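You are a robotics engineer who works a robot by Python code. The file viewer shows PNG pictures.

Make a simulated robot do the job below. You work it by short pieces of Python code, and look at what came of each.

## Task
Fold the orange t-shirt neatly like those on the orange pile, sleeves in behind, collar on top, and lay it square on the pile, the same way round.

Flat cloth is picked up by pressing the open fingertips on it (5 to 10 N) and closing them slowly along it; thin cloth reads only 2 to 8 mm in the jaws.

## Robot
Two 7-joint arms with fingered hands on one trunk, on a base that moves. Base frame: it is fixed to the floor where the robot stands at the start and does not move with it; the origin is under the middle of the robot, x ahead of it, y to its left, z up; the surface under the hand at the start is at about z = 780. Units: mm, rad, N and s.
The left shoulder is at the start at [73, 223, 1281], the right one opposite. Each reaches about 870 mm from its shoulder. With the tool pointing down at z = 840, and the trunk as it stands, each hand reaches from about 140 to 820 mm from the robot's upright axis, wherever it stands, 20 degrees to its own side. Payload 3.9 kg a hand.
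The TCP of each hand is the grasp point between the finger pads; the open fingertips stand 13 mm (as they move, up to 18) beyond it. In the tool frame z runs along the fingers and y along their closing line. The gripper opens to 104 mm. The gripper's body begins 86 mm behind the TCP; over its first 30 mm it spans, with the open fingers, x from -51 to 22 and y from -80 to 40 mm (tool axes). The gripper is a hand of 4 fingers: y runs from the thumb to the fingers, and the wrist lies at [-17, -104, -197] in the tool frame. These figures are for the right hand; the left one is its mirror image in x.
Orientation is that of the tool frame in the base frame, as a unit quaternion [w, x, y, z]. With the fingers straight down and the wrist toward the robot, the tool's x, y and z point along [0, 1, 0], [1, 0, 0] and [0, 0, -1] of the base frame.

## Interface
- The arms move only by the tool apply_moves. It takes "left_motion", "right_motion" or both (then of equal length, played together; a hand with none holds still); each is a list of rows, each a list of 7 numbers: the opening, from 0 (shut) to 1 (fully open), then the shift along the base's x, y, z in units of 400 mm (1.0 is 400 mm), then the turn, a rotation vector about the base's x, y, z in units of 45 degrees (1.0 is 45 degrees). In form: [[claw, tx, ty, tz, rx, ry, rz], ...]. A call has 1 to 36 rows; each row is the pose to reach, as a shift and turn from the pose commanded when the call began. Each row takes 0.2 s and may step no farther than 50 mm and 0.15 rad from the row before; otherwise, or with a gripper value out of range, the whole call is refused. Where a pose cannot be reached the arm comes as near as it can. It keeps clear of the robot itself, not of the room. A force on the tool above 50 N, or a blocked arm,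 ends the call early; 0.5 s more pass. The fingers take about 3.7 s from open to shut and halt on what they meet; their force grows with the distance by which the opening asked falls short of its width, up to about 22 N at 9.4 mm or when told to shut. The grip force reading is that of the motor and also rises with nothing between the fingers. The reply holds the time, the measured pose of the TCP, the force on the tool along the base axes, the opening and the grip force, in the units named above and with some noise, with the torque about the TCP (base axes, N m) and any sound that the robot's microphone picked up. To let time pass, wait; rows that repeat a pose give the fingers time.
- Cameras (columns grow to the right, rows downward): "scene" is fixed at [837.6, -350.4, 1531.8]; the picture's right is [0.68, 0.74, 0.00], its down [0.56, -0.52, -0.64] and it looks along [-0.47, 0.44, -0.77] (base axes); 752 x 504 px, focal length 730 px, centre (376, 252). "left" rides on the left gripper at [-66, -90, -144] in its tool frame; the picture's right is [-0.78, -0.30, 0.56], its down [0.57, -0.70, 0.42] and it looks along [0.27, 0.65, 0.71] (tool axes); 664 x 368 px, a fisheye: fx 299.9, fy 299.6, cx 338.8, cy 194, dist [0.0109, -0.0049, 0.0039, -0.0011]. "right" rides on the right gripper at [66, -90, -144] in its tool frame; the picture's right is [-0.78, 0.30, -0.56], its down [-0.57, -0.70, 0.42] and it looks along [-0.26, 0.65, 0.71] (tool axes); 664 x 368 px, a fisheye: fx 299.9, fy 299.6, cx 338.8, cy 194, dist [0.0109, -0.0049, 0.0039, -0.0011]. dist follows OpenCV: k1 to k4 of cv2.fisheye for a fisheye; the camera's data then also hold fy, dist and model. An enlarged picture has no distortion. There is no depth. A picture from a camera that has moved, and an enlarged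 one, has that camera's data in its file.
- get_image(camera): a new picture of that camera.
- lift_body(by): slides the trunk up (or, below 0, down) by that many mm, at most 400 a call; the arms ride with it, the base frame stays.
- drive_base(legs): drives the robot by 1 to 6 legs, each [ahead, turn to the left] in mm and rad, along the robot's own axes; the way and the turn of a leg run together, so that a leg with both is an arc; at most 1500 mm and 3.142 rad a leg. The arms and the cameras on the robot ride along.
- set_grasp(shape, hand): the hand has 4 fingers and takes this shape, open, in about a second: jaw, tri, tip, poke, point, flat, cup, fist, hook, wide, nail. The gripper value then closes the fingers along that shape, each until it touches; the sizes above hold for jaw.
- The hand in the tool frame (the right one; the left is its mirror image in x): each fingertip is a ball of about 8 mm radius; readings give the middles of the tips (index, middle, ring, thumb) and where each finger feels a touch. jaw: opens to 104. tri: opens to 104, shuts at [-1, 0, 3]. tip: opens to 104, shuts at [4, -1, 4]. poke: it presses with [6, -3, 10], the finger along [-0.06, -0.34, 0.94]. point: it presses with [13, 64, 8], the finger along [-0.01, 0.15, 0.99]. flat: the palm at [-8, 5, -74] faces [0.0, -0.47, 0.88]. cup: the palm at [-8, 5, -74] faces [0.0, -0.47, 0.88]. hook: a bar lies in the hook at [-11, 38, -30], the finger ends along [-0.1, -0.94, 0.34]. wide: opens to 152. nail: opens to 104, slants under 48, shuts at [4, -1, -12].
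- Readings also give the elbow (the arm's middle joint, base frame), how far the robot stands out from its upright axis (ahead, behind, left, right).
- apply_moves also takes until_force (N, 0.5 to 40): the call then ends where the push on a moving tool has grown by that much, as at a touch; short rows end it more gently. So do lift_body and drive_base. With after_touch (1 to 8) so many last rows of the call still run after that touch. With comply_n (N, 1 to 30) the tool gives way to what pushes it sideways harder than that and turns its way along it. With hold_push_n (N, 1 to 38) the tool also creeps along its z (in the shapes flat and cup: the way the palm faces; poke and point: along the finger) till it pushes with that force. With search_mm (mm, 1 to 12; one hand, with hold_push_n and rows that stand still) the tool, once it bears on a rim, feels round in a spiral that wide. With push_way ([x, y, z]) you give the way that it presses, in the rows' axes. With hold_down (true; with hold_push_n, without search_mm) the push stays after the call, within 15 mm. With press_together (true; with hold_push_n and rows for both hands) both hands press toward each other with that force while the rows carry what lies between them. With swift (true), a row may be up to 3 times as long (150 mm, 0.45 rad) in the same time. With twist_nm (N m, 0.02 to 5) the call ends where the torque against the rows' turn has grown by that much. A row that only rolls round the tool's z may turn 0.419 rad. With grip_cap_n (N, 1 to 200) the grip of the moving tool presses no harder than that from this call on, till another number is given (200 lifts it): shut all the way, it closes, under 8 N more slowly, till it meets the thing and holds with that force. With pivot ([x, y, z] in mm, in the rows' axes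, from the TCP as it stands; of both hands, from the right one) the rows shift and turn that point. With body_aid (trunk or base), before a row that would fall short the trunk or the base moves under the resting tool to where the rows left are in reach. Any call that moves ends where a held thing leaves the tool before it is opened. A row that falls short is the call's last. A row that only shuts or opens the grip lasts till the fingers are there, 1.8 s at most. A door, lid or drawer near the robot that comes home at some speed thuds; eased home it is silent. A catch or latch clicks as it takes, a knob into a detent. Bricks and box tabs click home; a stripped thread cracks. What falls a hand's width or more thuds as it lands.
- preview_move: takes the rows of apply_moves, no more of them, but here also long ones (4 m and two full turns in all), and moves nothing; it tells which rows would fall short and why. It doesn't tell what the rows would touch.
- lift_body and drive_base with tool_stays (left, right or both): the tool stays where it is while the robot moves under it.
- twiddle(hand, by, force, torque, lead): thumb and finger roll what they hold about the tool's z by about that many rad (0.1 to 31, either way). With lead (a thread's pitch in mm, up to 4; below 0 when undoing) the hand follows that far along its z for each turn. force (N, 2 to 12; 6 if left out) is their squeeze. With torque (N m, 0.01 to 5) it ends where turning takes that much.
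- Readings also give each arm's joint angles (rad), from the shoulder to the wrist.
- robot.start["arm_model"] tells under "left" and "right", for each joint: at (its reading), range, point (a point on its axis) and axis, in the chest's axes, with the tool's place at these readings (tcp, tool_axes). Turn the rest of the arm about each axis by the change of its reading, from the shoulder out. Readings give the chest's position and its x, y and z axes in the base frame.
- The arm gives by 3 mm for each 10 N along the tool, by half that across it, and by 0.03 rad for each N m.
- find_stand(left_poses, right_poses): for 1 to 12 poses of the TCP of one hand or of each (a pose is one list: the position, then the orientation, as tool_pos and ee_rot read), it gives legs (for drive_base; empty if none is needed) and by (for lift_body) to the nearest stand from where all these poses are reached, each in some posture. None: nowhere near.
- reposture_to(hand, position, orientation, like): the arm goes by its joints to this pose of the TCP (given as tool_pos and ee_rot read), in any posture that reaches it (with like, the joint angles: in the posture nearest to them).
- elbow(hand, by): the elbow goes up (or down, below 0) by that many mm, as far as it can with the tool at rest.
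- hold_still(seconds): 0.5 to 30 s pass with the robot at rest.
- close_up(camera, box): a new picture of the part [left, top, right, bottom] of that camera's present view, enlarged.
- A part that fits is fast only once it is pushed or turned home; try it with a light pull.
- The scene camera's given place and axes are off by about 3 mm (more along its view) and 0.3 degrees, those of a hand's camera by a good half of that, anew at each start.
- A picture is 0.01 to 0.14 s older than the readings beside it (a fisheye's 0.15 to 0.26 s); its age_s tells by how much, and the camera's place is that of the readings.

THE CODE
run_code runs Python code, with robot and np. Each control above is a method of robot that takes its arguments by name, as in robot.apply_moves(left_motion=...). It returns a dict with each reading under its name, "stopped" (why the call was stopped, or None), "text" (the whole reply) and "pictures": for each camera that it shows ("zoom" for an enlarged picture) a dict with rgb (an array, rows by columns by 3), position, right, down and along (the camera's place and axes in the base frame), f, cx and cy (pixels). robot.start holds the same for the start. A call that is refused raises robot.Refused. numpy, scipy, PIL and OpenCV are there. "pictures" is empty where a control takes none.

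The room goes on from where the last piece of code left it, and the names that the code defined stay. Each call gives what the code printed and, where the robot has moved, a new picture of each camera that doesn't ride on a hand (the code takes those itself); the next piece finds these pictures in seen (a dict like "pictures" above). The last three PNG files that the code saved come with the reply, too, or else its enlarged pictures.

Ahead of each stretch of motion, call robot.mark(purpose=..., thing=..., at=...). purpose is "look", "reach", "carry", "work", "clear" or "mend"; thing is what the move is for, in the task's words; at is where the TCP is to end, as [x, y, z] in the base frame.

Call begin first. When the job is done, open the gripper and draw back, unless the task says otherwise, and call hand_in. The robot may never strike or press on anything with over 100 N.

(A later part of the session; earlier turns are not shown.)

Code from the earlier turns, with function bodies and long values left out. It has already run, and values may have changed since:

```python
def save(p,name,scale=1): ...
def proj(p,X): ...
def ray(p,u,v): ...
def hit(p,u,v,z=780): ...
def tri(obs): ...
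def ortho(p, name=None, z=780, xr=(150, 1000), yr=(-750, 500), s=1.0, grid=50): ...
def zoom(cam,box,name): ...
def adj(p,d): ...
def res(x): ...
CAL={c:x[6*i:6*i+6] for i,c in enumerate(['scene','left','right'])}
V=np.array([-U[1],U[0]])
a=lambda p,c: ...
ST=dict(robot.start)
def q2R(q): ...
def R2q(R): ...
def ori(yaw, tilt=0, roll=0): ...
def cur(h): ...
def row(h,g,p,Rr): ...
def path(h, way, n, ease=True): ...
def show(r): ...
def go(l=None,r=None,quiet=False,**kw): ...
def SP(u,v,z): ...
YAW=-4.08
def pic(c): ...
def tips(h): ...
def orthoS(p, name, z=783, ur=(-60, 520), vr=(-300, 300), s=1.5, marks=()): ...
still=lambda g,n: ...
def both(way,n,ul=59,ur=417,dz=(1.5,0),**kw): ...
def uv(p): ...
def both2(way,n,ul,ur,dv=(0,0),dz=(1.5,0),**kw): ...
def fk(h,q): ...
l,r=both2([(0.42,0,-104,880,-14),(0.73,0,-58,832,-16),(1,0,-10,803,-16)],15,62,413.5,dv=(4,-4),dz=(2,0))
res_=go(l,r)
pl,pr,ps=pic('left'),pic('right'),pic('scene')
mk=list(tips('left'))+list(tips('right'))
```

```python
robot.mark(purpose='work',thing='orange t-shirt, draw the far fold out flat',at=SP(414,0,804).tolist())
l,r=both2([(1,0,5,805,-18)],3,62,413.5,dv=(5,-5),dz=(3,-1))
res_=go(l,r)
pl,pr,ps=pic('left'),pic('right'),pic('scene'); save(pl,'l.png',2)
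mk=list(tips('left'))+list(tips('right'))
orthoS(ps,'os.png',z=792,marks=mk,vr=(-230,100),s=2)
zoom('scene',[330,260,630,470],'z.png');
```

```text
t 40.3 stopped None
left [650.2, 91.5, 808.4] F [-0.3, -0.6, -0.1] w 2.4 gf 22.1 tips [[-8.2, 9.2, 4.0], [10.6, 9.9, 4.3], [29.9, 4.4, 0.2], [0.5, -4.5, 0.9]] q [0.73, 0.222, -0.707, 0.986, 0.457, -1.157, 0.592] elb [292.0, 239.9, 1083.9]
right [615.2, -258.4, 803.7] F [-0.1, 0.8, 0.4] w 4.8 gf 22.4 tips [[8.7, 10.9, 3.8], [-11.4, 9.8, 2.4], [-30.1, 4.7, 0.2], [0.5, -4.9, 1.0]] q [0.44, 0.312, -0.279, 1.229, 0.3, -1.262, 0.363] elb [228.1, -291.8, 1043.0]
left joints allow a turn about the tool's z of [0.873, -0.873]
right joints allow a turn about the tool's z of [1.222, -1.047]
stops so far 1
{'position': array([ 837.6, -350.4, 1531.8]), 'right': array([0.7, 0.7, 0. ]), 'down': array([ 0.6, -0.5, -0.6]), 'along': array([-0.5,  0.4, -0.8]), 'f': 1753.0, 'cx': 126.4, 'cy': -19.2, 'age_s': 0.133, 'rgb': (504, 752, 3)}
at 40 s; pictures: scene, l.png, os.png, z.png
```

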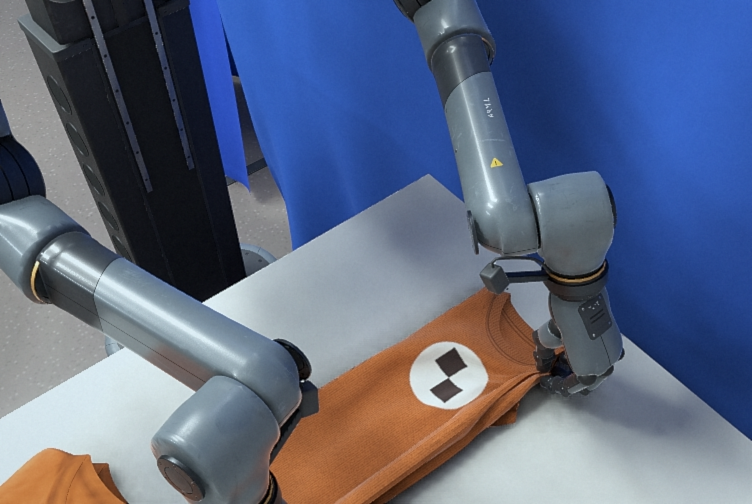

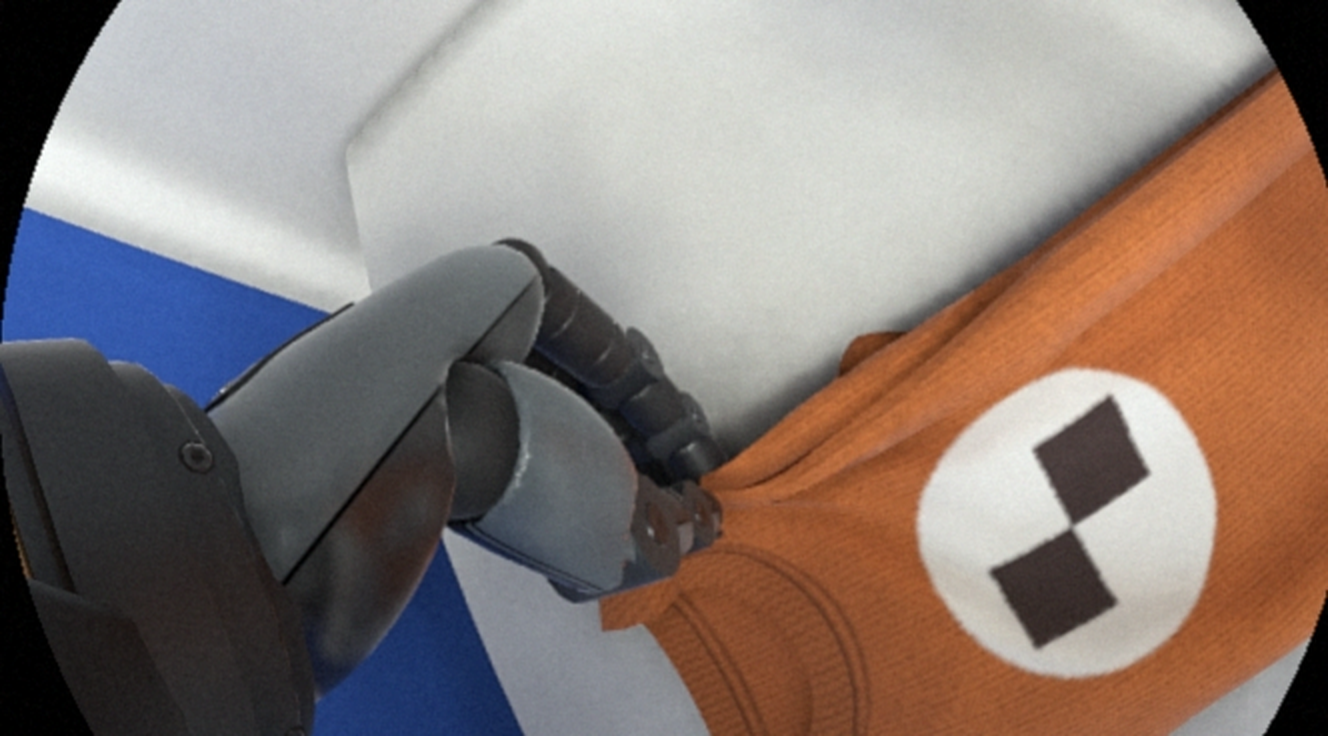

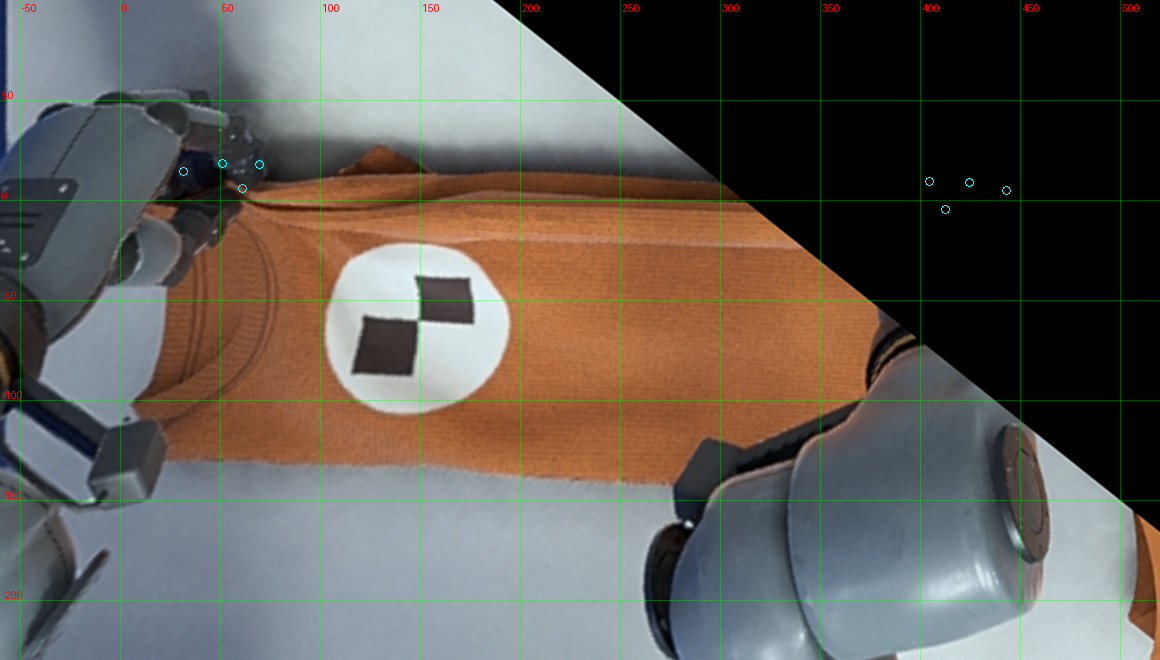

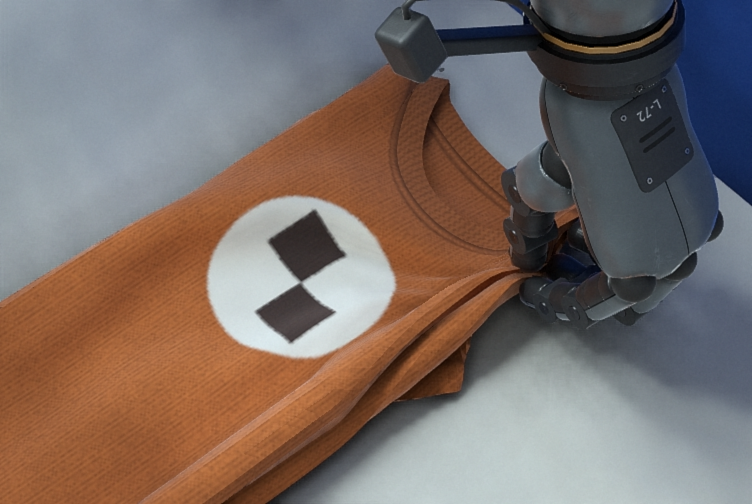

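```python
robot.mark(purpose='clear',thing='orange t-shirt, let go of the far fold',at=SP(414,26,808).tolist())
l,r=both2([(0.5,0.2,13,806,-17),(1,0.36,30,808,-15)],8,62,413.5,dv=(5,-5),dz=(3,-1),ease=False)
res_=go(l,r)
pl,pr,ps=pic('left'),pic('right'),pic('scene'); save(pl,'l.png',2); save(pr,'r.png',2)
zoom('scene',[330,260,630,470],'z.png');
```

```text
t 42.4 stopped None
left [675.3, 90.0, 810.7] F [-0.2, 0.0, 0.2] w 36.8 gf 0.0 tips [[-8.9, 26.6, 3.9], [10.9, 26.2, 4.2], [31.9, 27.2, -0.3], [0.0, -26.7, 3.2]] q [0.798, 0.19, -0.712, 0.86, 0.466, -1.072, 0.567] elb [304.2, 226.9, 1097.0]
right [639.2, -260.9, 806.8] F [0.0, 0.0, 0.2] w 35.2 gf 0.0 tips [[9.2, 27.0, 3.9], [-10.5, 25.9, 3.6], [-31.8, 26.9, 0.0], [0.3, -27.6, 3.1]] q [0.49, 0.311, -0.279, 1.152, 0.302, -1.19, 0.358] elb [241.0, -288.9, 1050.9]
left joints allow a turn about the tool's z of [0.698, -0.698]
right joints allow a turn about the tool's z of [1.222, -1.047]
stops so far 1
{'position': array([ 837.6, -350.4, 1531.8]), 'right': array([0.7, 0.7, 0. ]), 'down': array([ 0.6, -0.5, -0.6]), 'along': array([-0.5,  0.4, -0.8]), 'f': 1753.0, 'cx': 126.4, 'cy': -19.2, 'age_s': 0.117, 'rgb': (504, 752, 3)}
at 42 s; pictures: scene, l.png, r.png, z.png
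```

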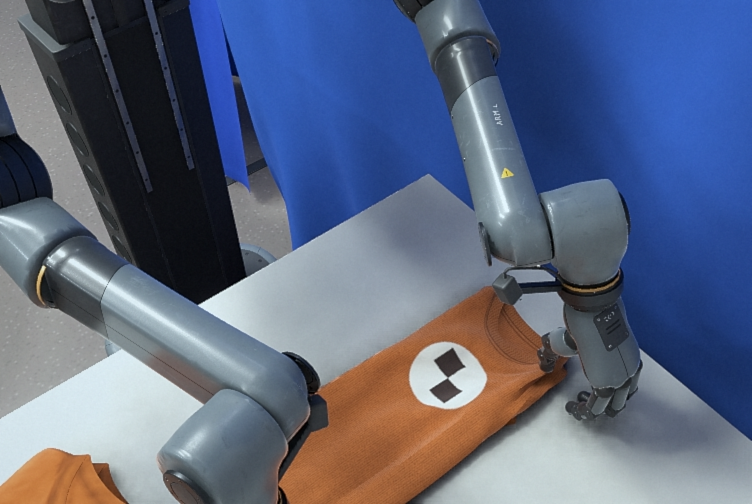

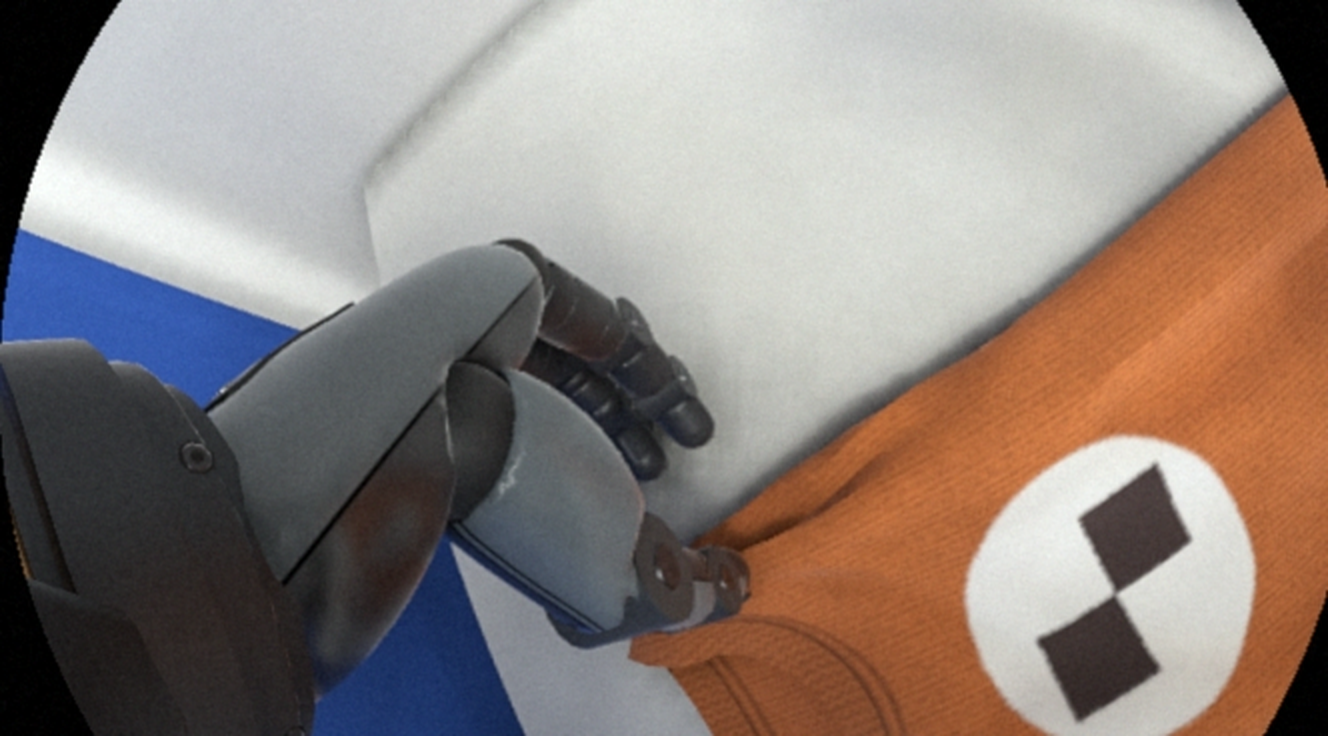

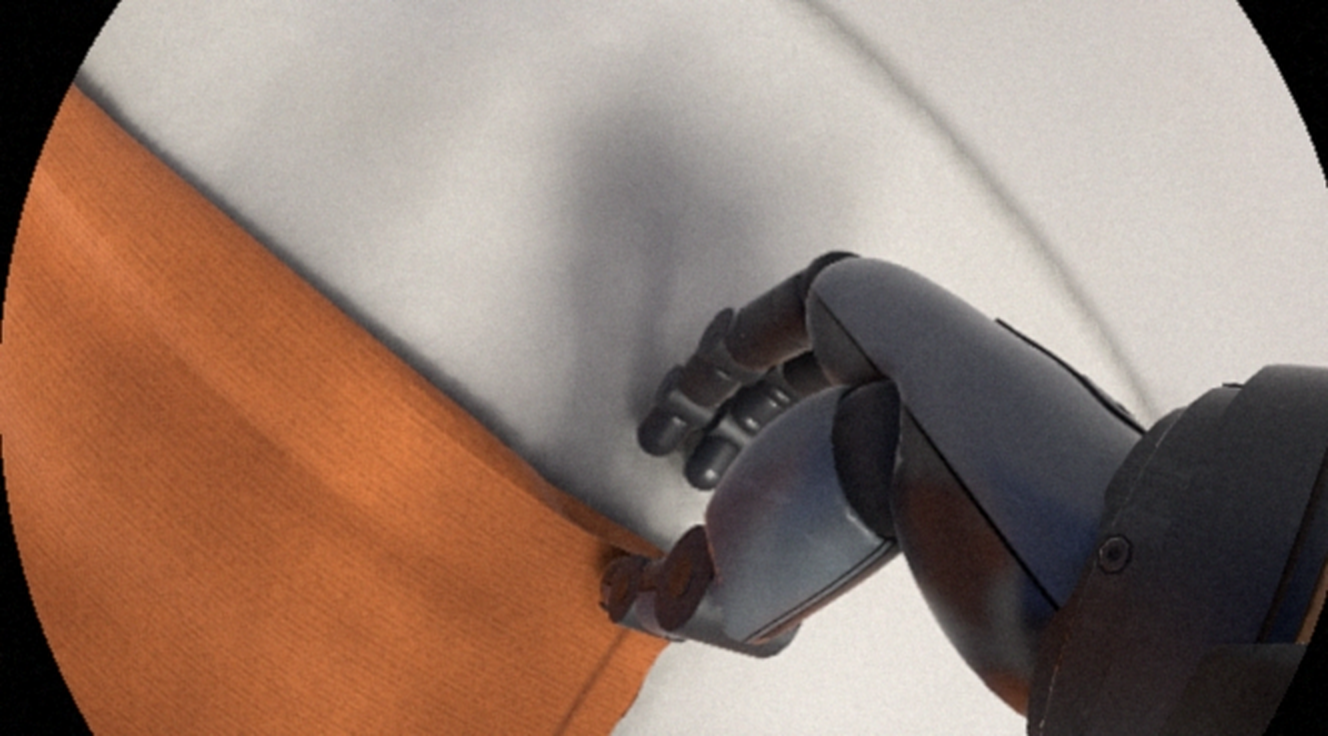

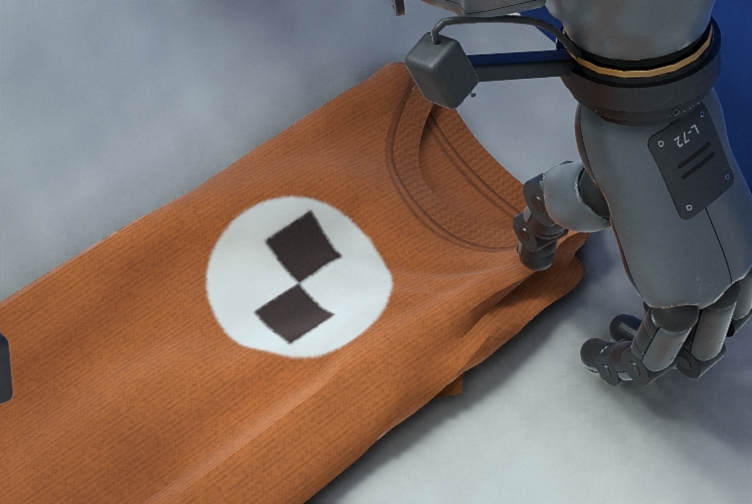

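```python
mk=list(tips('left'))+list(tips('right'))
orthoS(ps,'os.png',z=797,marks=mk,vr=(-200,100),s=2)
orthoS(pr,'or.png',z=797,marks=mk,vr=(-200,100),s=2)
orthoS(pl,'ol.png',z=797,marks=mk,vr=(-200,100),s=2)
for hh,p_,uvs in [('logo',None,[(ps,450,375),(pl,1117/2,593/2)])]:
    X,e=tri(uvs); print(hh,uv(X),e)
```

```text
logo [152.3 -54.6 807.3] [0.44262065527792693, 0.44262065527794964]
at 42 s; pictures: os.png, or.png, ol.png
```

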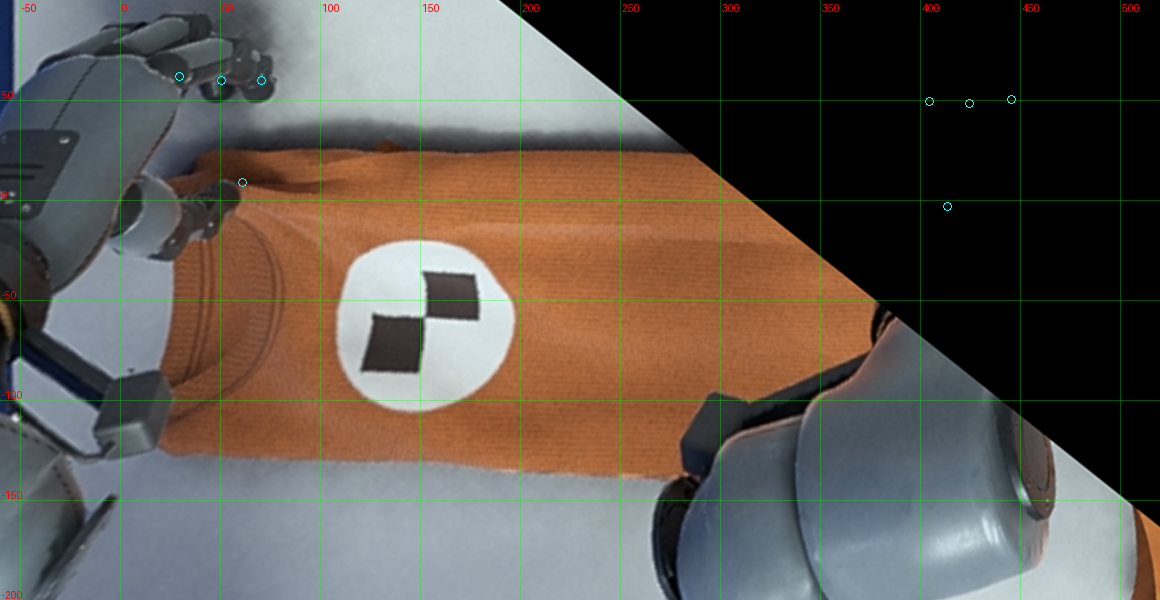

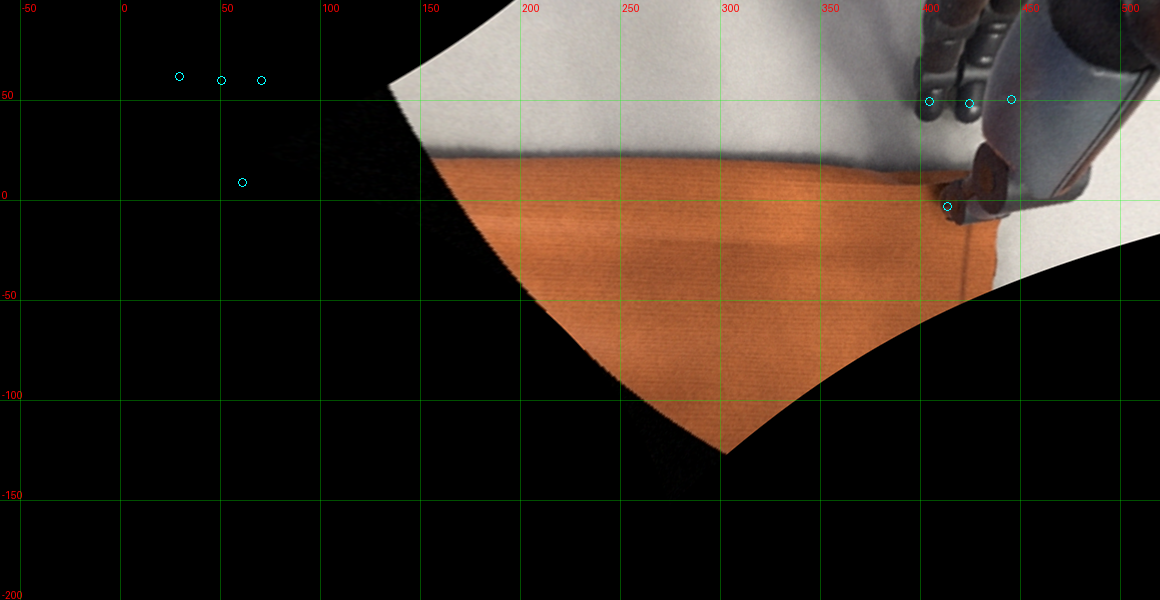

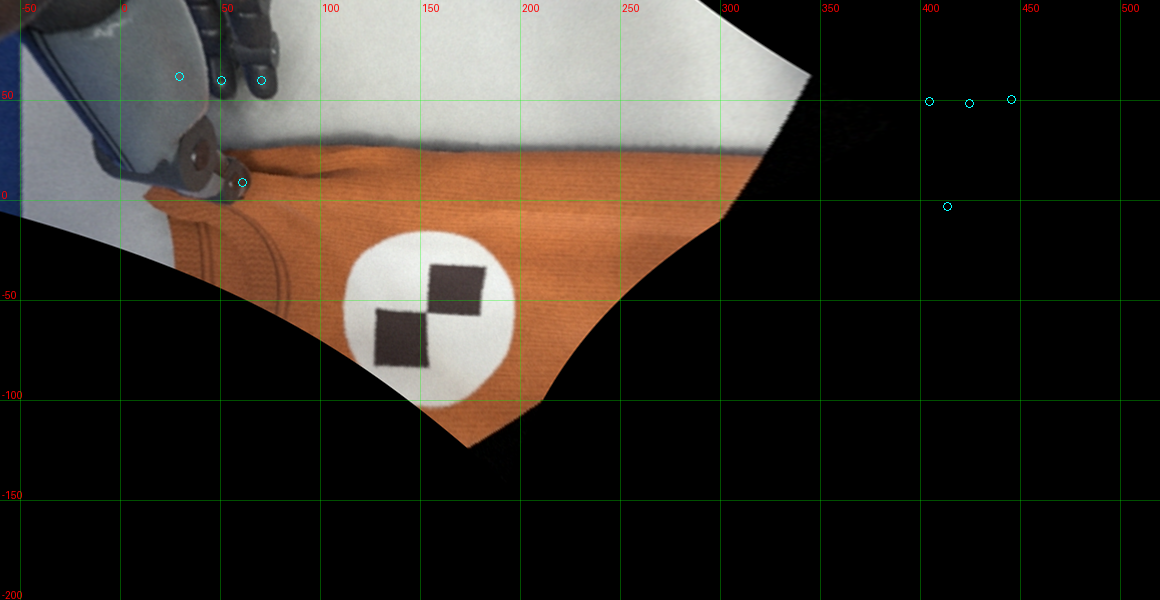

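```python
za=adj(zoom('scene',[480,330,600,430],'za.png'),CAL['scene'])
zb=adj(zoom('scene',[330,400,520,504],'zb.png'),CAL['scene'])
zc=adj(zoom('right',[250,220,370,360],'zc.png'),CAL['right'])
```

```text
{'position': array([ 837.6, -350.4, 1531.8]), 'right': array([0.7, 0.7, 0. ]), 'down': array([ 0.6, -0.5, -0.6]), 'along': array([-0.5,  0.4, -0.8]), 'f': 3681.2, 'cx': -450.6, 'cy': -393.1, 'age_s': 0.117, 'rgb': (504, 752, 3)}
{'position': array([ 837.6, -350.4, 1531.8]), 'right': array([0.7, 0.7, 0. ]), 'down': array([ 0.6, -0.5, -0.6]), 'along': array([-0.5,  0.4, -0.8]), 'f': 2890.8, 'cx': 182.1, 'cy': -493.4, 'age_s': 0.117, 'rgb': (504, 752, 3)}
{'position': array([ 595.4, -192. ,  968.9]), 'right': array([ 0.4, -0.8,  0.5]), 'down': array([-0.8, -0.5, -0.2]), 'along': array([ 0.4, -0.3, -0.9]), 'f': 1206.3, 'cx': 467.1, 'cy': -105.2, 'age_s': 0.195, 'rgb': (664, 664, 3)}
at 42 s; pictures: za.png, zb.png, zc.png
```

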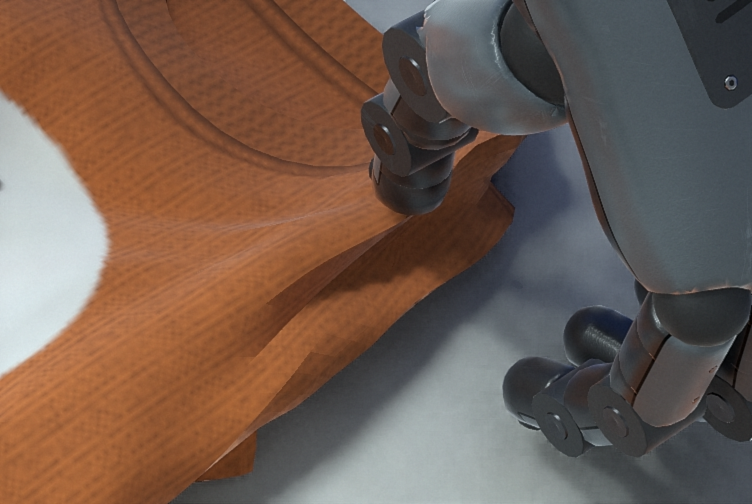

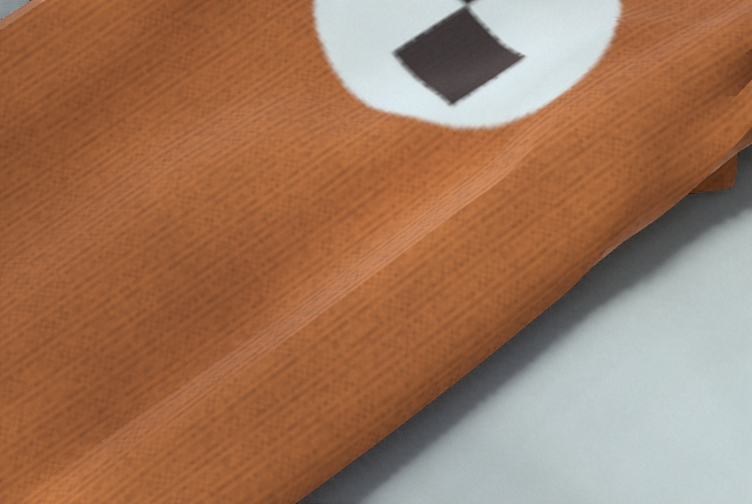

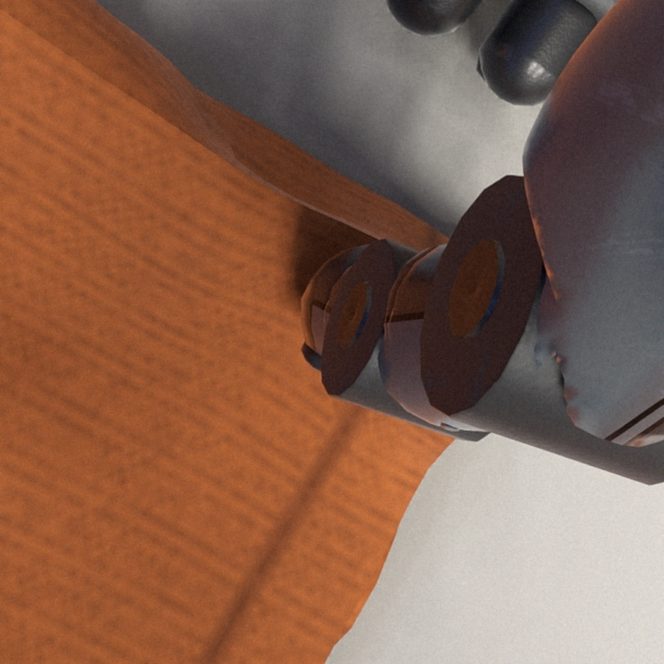

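```python
robot.mark(purpose='mend',thing='orange t-shirt, take the far edge again to widen the strip',at=SP(413,13,798).tolist())
g=.4
l=path('left',[(0.45,g,SP(61,31,828),ori(YAW,-10)),(0.7,g,SP(61,24,820),ori(YAW,-5)),(1,g,SP(61,24,802),ori(YAW,-4))],7,ease=False)
r=path('right',[(0.45,g,SP(412,20,824),ori(YAW,-10)),(0.7,g,SP(411,13,818),ori(YAW,-5)),(1,g,SP(411,13,800),ori(YAW,-4))],7,ease=False)
go(l,r)
res_=go(still(g,4),still(g,4),hold_push_n=6)
print(res_['left_ft_torque'],res_['right_ft_torque'])
pl,pr=pic('left'),pic('right'); save(pl,'l.png',2); save(pr,'r.png',2)
zoom('scene',[330,260,630,470],'z.png');
```

```text
t 44.3 stopped None
left [663.4, 90.7, 801.5] F [0.0, 0.0, -0.1] w 41.0 gf 0.1 tips [[-9.7, 27.5, 3.8], [11.3, 27.7, 4.1], [32.8, 29.1, 0.1], [0.1, -30.3, 2.8]] q [0.595, 0.26, -0.733, 1.114, 0.22, -0.951, 0.728] elb [260.9, 259.1, 1060.1]
right [628.1, -256.7, 800.6] F [0.1, 0.0, 0.3] w 40.0 gf 0.0 tips [[8.7, 28.4, 3.8], [-11.6, 28.7, 4.3], [-32.1, 28.2, 0.6], [0.1, -29.4, 2.7]] q [0.304, 0.305, -0.291, 1.346, 0.147, -1.016, 0.426] elb [190.1, -295.0, 1024.9]
left joints allow a turn about the tool's z of [1.047, -1.047]
right joints allow a turn about the tool's z of [1.571, -1.396]
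stops so far 1
t 45.2 stopped None
left [663.7, 90.9, 798.5] F [0.0, 0.4, 3.9] w 41.2 gf 0.0 tips [[-9.7, 27.5, 3.8], [11.3, 27.7, 4.1], [32.8, 29.1, 0.1], [0.1, -30.3, 2.8]] q [0.597, 0.257, -0.735, 1.098, 0.215, -0.935, 0.73] elb [262.0, 258.0, 1060.1]
right [628.1, -256.3, 796.1] F [0.1, 0.2, 6.3] w 40.2 gf 0.1 tips [[9.3, 27.7, 3.7], [-11.3, 26.9, 4.2], [-32.1, 28.2, 0.6], [0.1, -29.4, 2.7]] q [0.304, 0.302, -0.293, 1.326, 0.141, -0.991, 0.428] elb [190.0, -294.0, 1025.1]
left_mean force [0.05, 0.2, 2.19]
left_touch [[-12.6, 28.9, 13.3], [12.7, 25.9, 12.4], None, None]
right_mean force [0.18, 0.04, 1.82]
right_touch [[13.9, 29.4, 12.4], [-6.9, 27.5, 12.7], None, None]
left joints allow a turn about the tool's z of [1.047, -1.047]
right joints allow a turn about the tool's z of [1.571, -1.396]
stops so far 1
[-0.04, -0.06, 0.01] [0.01, -0.07, -0.01]
{'position': array([ 837.6, -350.4, 1531.8]), 'right': array([0.7, 0.7, 0. ]), 'down': array([ 0.6, -0.5, -0.6]), 'along': array([-0.5,  0.4, -0.8]), 'f': 1753.0, 'cx': 126.4, 'cy': -19.2, 'age_s': 0.117, 'rgb': (504, 752, 3)}
at 45 s; pictures: scene, l.png, r.png, z.png
```

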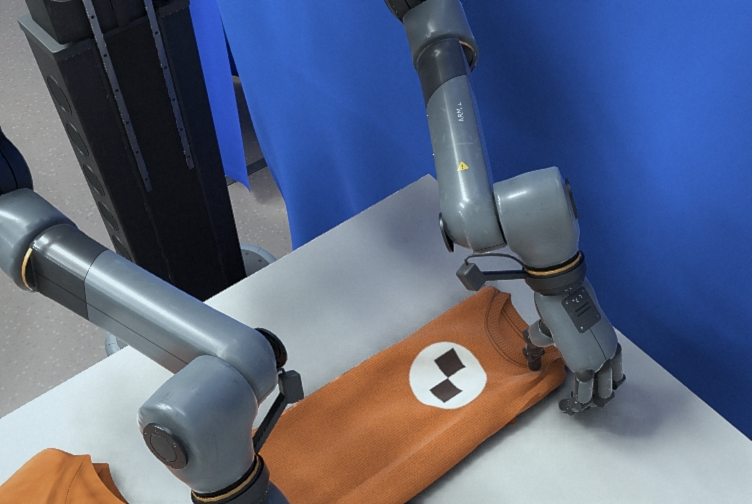

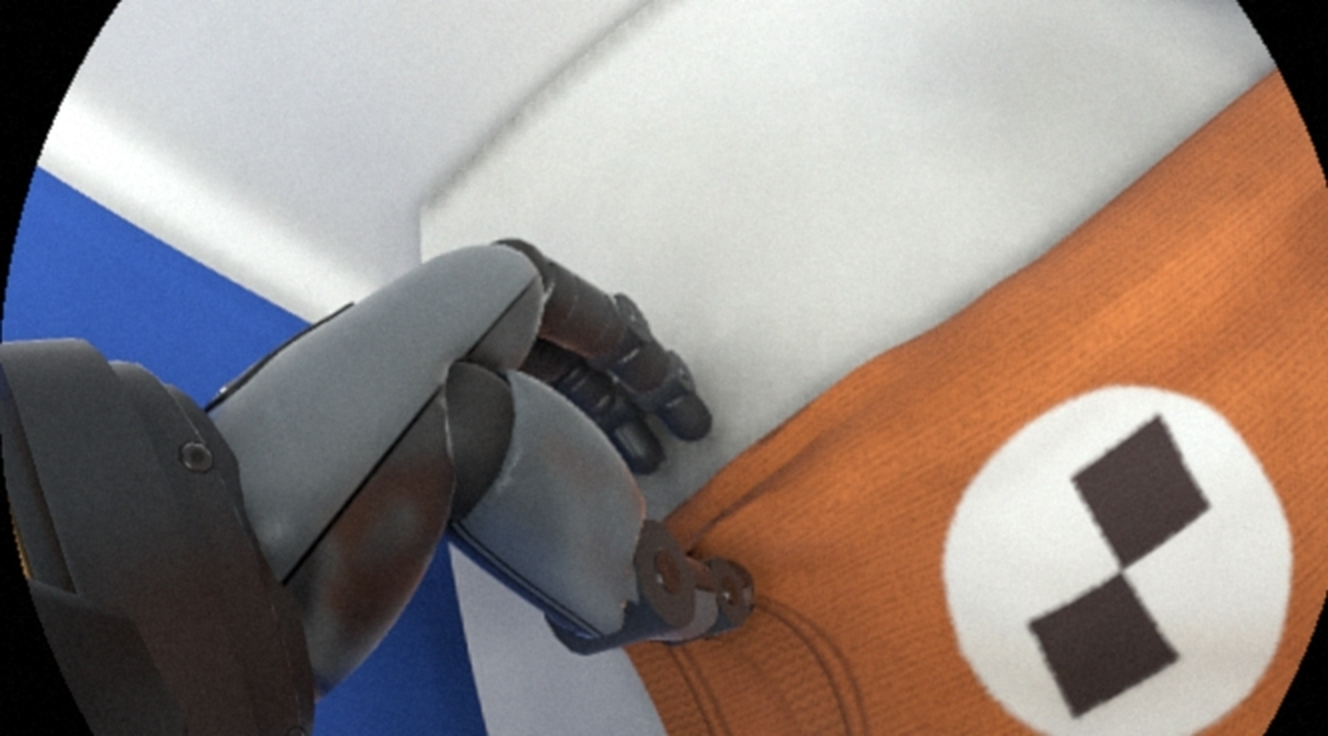

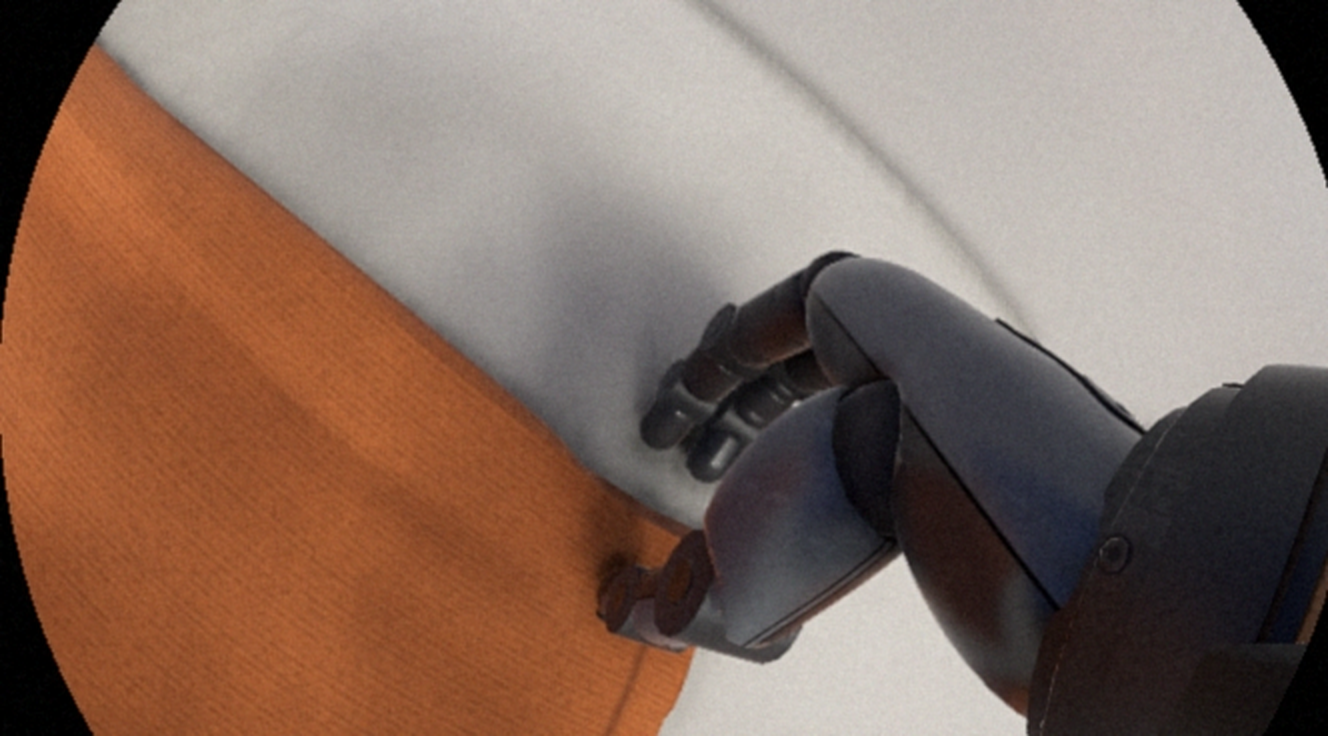

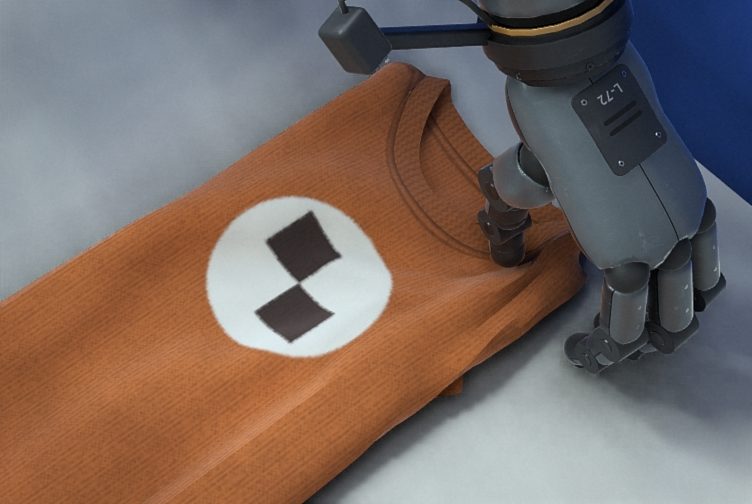

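```python
robot.mark(purpose='mend',thing='orange t-shirt, grip the far edge',at=SP(411,-10,795).tolist())
gs=[.4]+list(np.linspace(.36,0,10))+[0]
rows=[]
for i,x in enumerate(gs):
    s=min(1,(i+0.7)/10); tl=-np.radians(2.5*min(1,(i+1)/2))/(np.pi/4)
    rows.append([float(x),*(-V*23*s/400).tolist(),0,0,float(tl),0])
res_=go(rows,rows,hold_push_n=7)
pl,pr=pic('left'),pic('right'); save(pl,'l.png',2); save(pr,'r.png',2)
zoom('scene',[330,260,630,470],'z.png');
```

```text
t 48.1 stopped None
left [641.2, 91.8, 797.4] F [2.4, -0.5, 8.1] w 9.6 gf 22.0 tips [[-7.7, 12.9, 3.8], [10.6, 12.9, 4.2], [30.6, 8.6, 0.6], [-1.6, -4.2, -0.5]] q [0.492, 0.291, -0.737, 1.236, 0.122, -0.935, 0.778] elb [236.1, 273.0, 1044.0]
right [606.6, -254.0, 794.3] F [1.9, 0.3, 6.9] w 11.0 gf 22.3 tips [[7.8, 13.1, 2.6], [-11.0, 14.2, 4.2], [-29.4, 9.7, -0.1], [0.7, -4.4, -0.4]] q [0.199, 0.3, -0.291, 1.438, 0.089, -0.956, 0.447] elb [159.0, -297.0, 1014.0]
left_touch [[-12.1, 14.5, 13.0], None, None, None]
right_touch [[11.8, 14.5, 12.2], None, None, None]
left joints allow a turn about the tool's z of [1.396, -1.222]
right joints allow a turn about the tool's z of [1.92, -1.745]
stops so far 1
{'position': array([ 837.6, -350.4, 1531.8]), 'right': array([0.7, 0.7, 0. ]), 'down': array([ 0.6, -0.5, -0.6]), 'along': array([-0.5,  0.4, -0.8]), 'f': 1753.0, 'cx': 126.4, 'cy': -19.2, 'age_s': 0.124, 'rgb': (504, 752, 3)}
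at 48 s; pictures: scene, l.png, r.png, z.png
```

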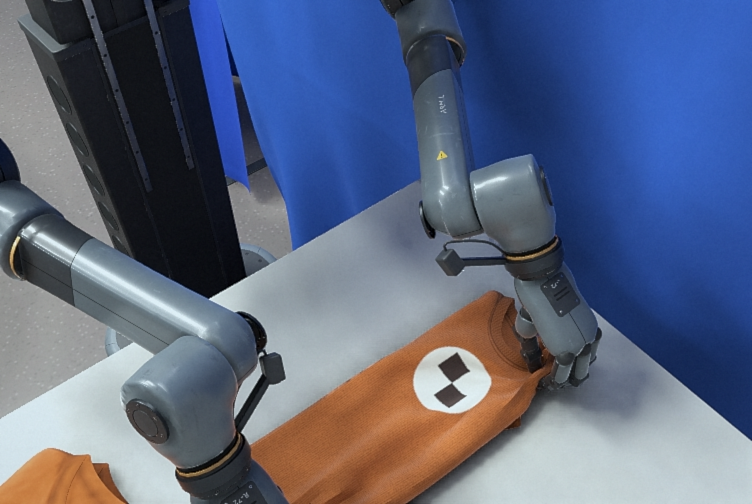

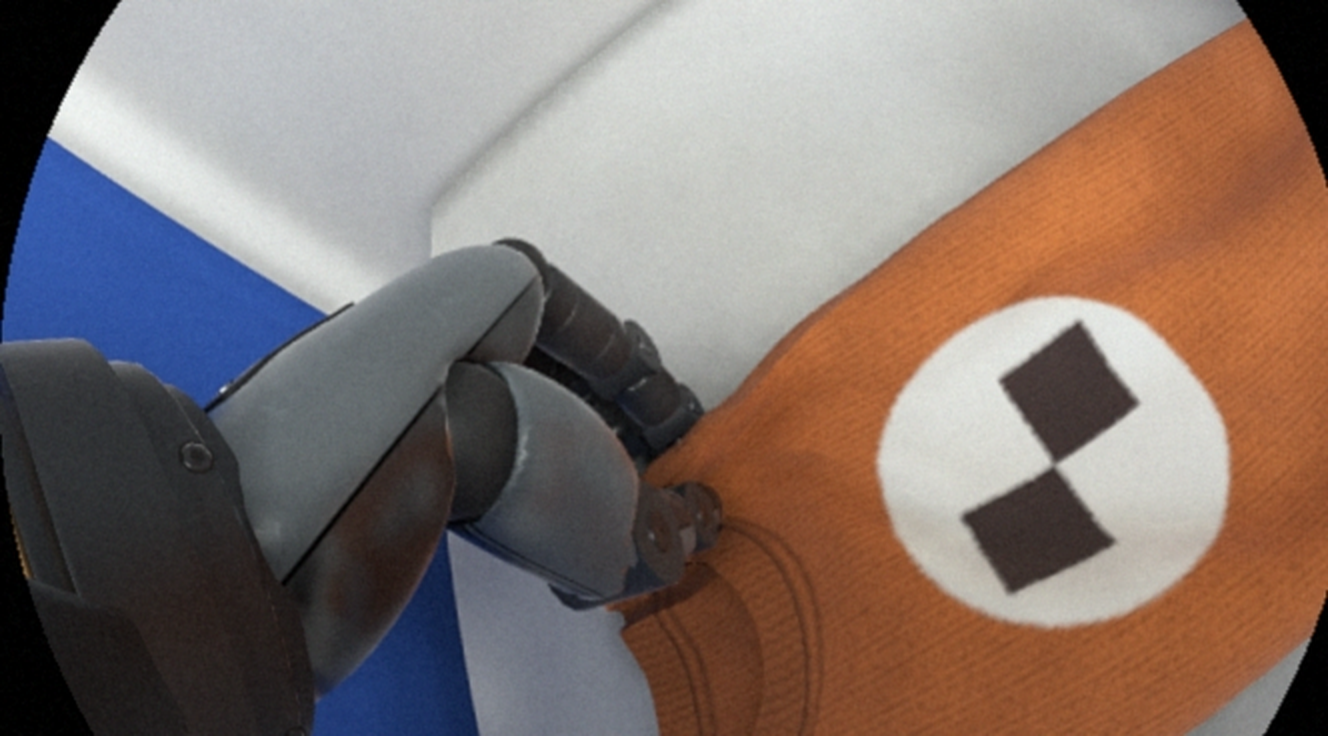

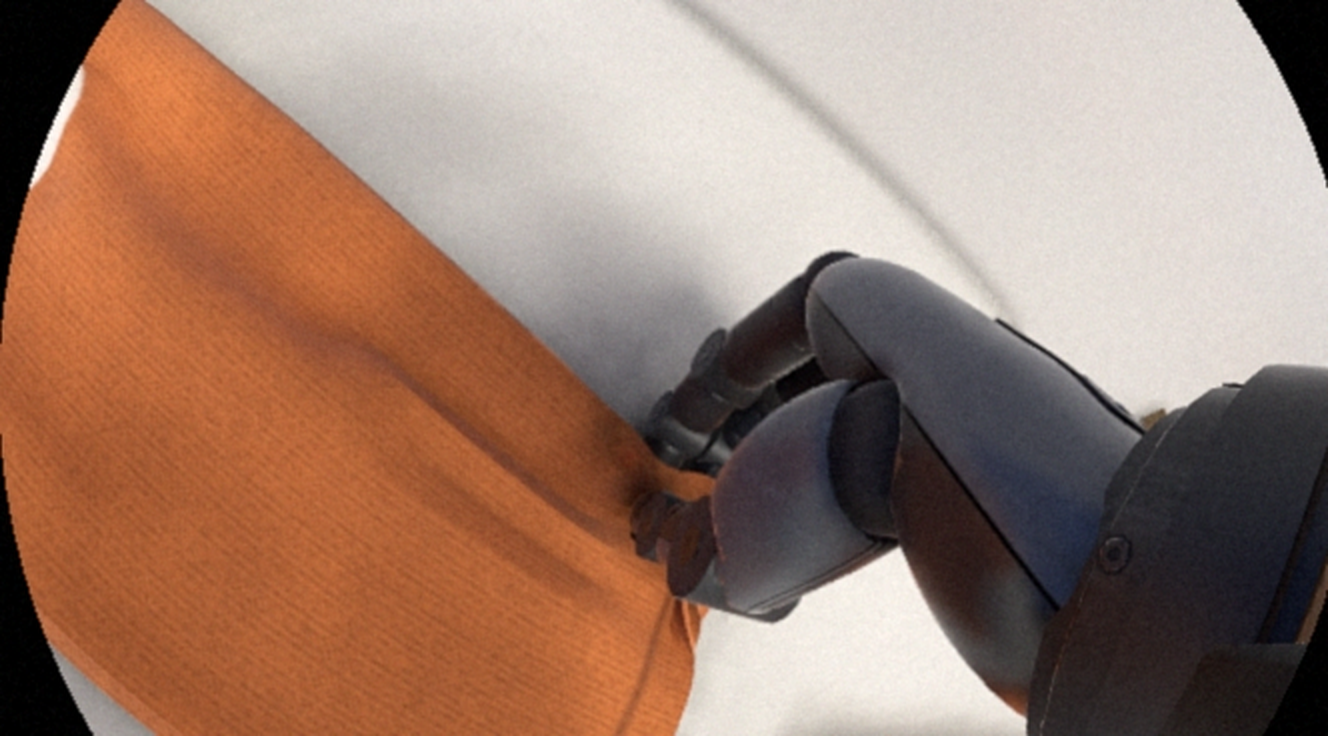

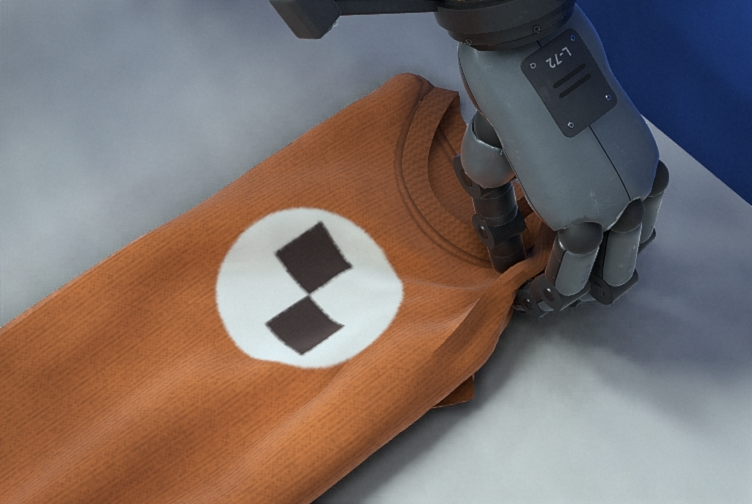

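```python
ps=pic('scene'); mk=list(tips('left'))+list(tips('right')); print([uv(m) for m in mk])
orthoS(ps,'os.png',z=797,marks=mk,vr=(-200,100),s=2)
orthoS(pr,'or.png',z=797,marks=mk,vr=(-200,100),s=2)
robot.mark(purpose='mend',thing='orange t-shirt, lift the far edge to roll the near fold out',at=SP(411,-50,880).tolist())
l,r=both2([(0.35,0,-12,832,-3),(1,0,-48,885,-8)],6,61,410.5,dv=(4,-5),dz=(2,0))
res_=go(l,r); print(res_['stands out'])
zoom('scene',[250,220,630,500],'z.png');
```

```text
[array([ 69.9,  14. , 793.4]), array([ 51.6,  14.1, 792.9]), array([ 31.6,   9.9, 796.6]), array([ 63.7,  -3. , 798. ]), array([401.6,   4.4, 791.6]), array([420.4,   5.5, 789.9]), array([438.9,   1.2, 794.2]), array([408.8, -13.1, 794.8])]
t 50.9 stopped None
left [594.7, 90.0, 883.3] F [-0.1, -0.1, -0.1] w 7.0 gf 21.8 tips [[-7.7, 12.9, 3.8], [11.1, 12.6, 4.2], [30.1, 5.4, 0.2], [-1.2, -5.0, -0.3]] q [0.449, 0.367, -0.653, 1.621, 0.248, -1.34, 0.707] elb [226.1, 298.0, 1043.9]
right [560.7, -252.5, 879.9] F [0.1, 0.1, 0.0] w 8.8 gf 21.4 tips [[8.0, 12.6, 3.2], [-11.0, 13.1, 4.3], [-30.3, 7.6, -0.3], [0.7, -4.1, 0.1]] q [0.166, 0.335, -0.246, 1.784, 0.171, -1.393, 0.424] elb [149.9, -309.1, 1015.0]
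left joints allow a turn about the tool's z of [1.92, -1.92]
right joints allow a turn about the tool's z of [2.618, -2.618]
the left forearm leant on something, up to 28 N 
stops so far 1
[650.0, 240.0, 370.0, 380.0]
{'position': array([ 837.6, -350.4, 1531.8]), 'right': array([0.7, 0.7, 0. ]), 'down': array([ 0.6, -0.5, -0.6]), 'along': array([-0.5,  0.4, -0.8]), 'f': 1314.7, 'cx': 260.8, 'cy': 57.6, 'age_s': 0.131, 'rgb': (504, 752, 3)}
at 51 s; pictures: scene, os.png, or.png, z.png
```

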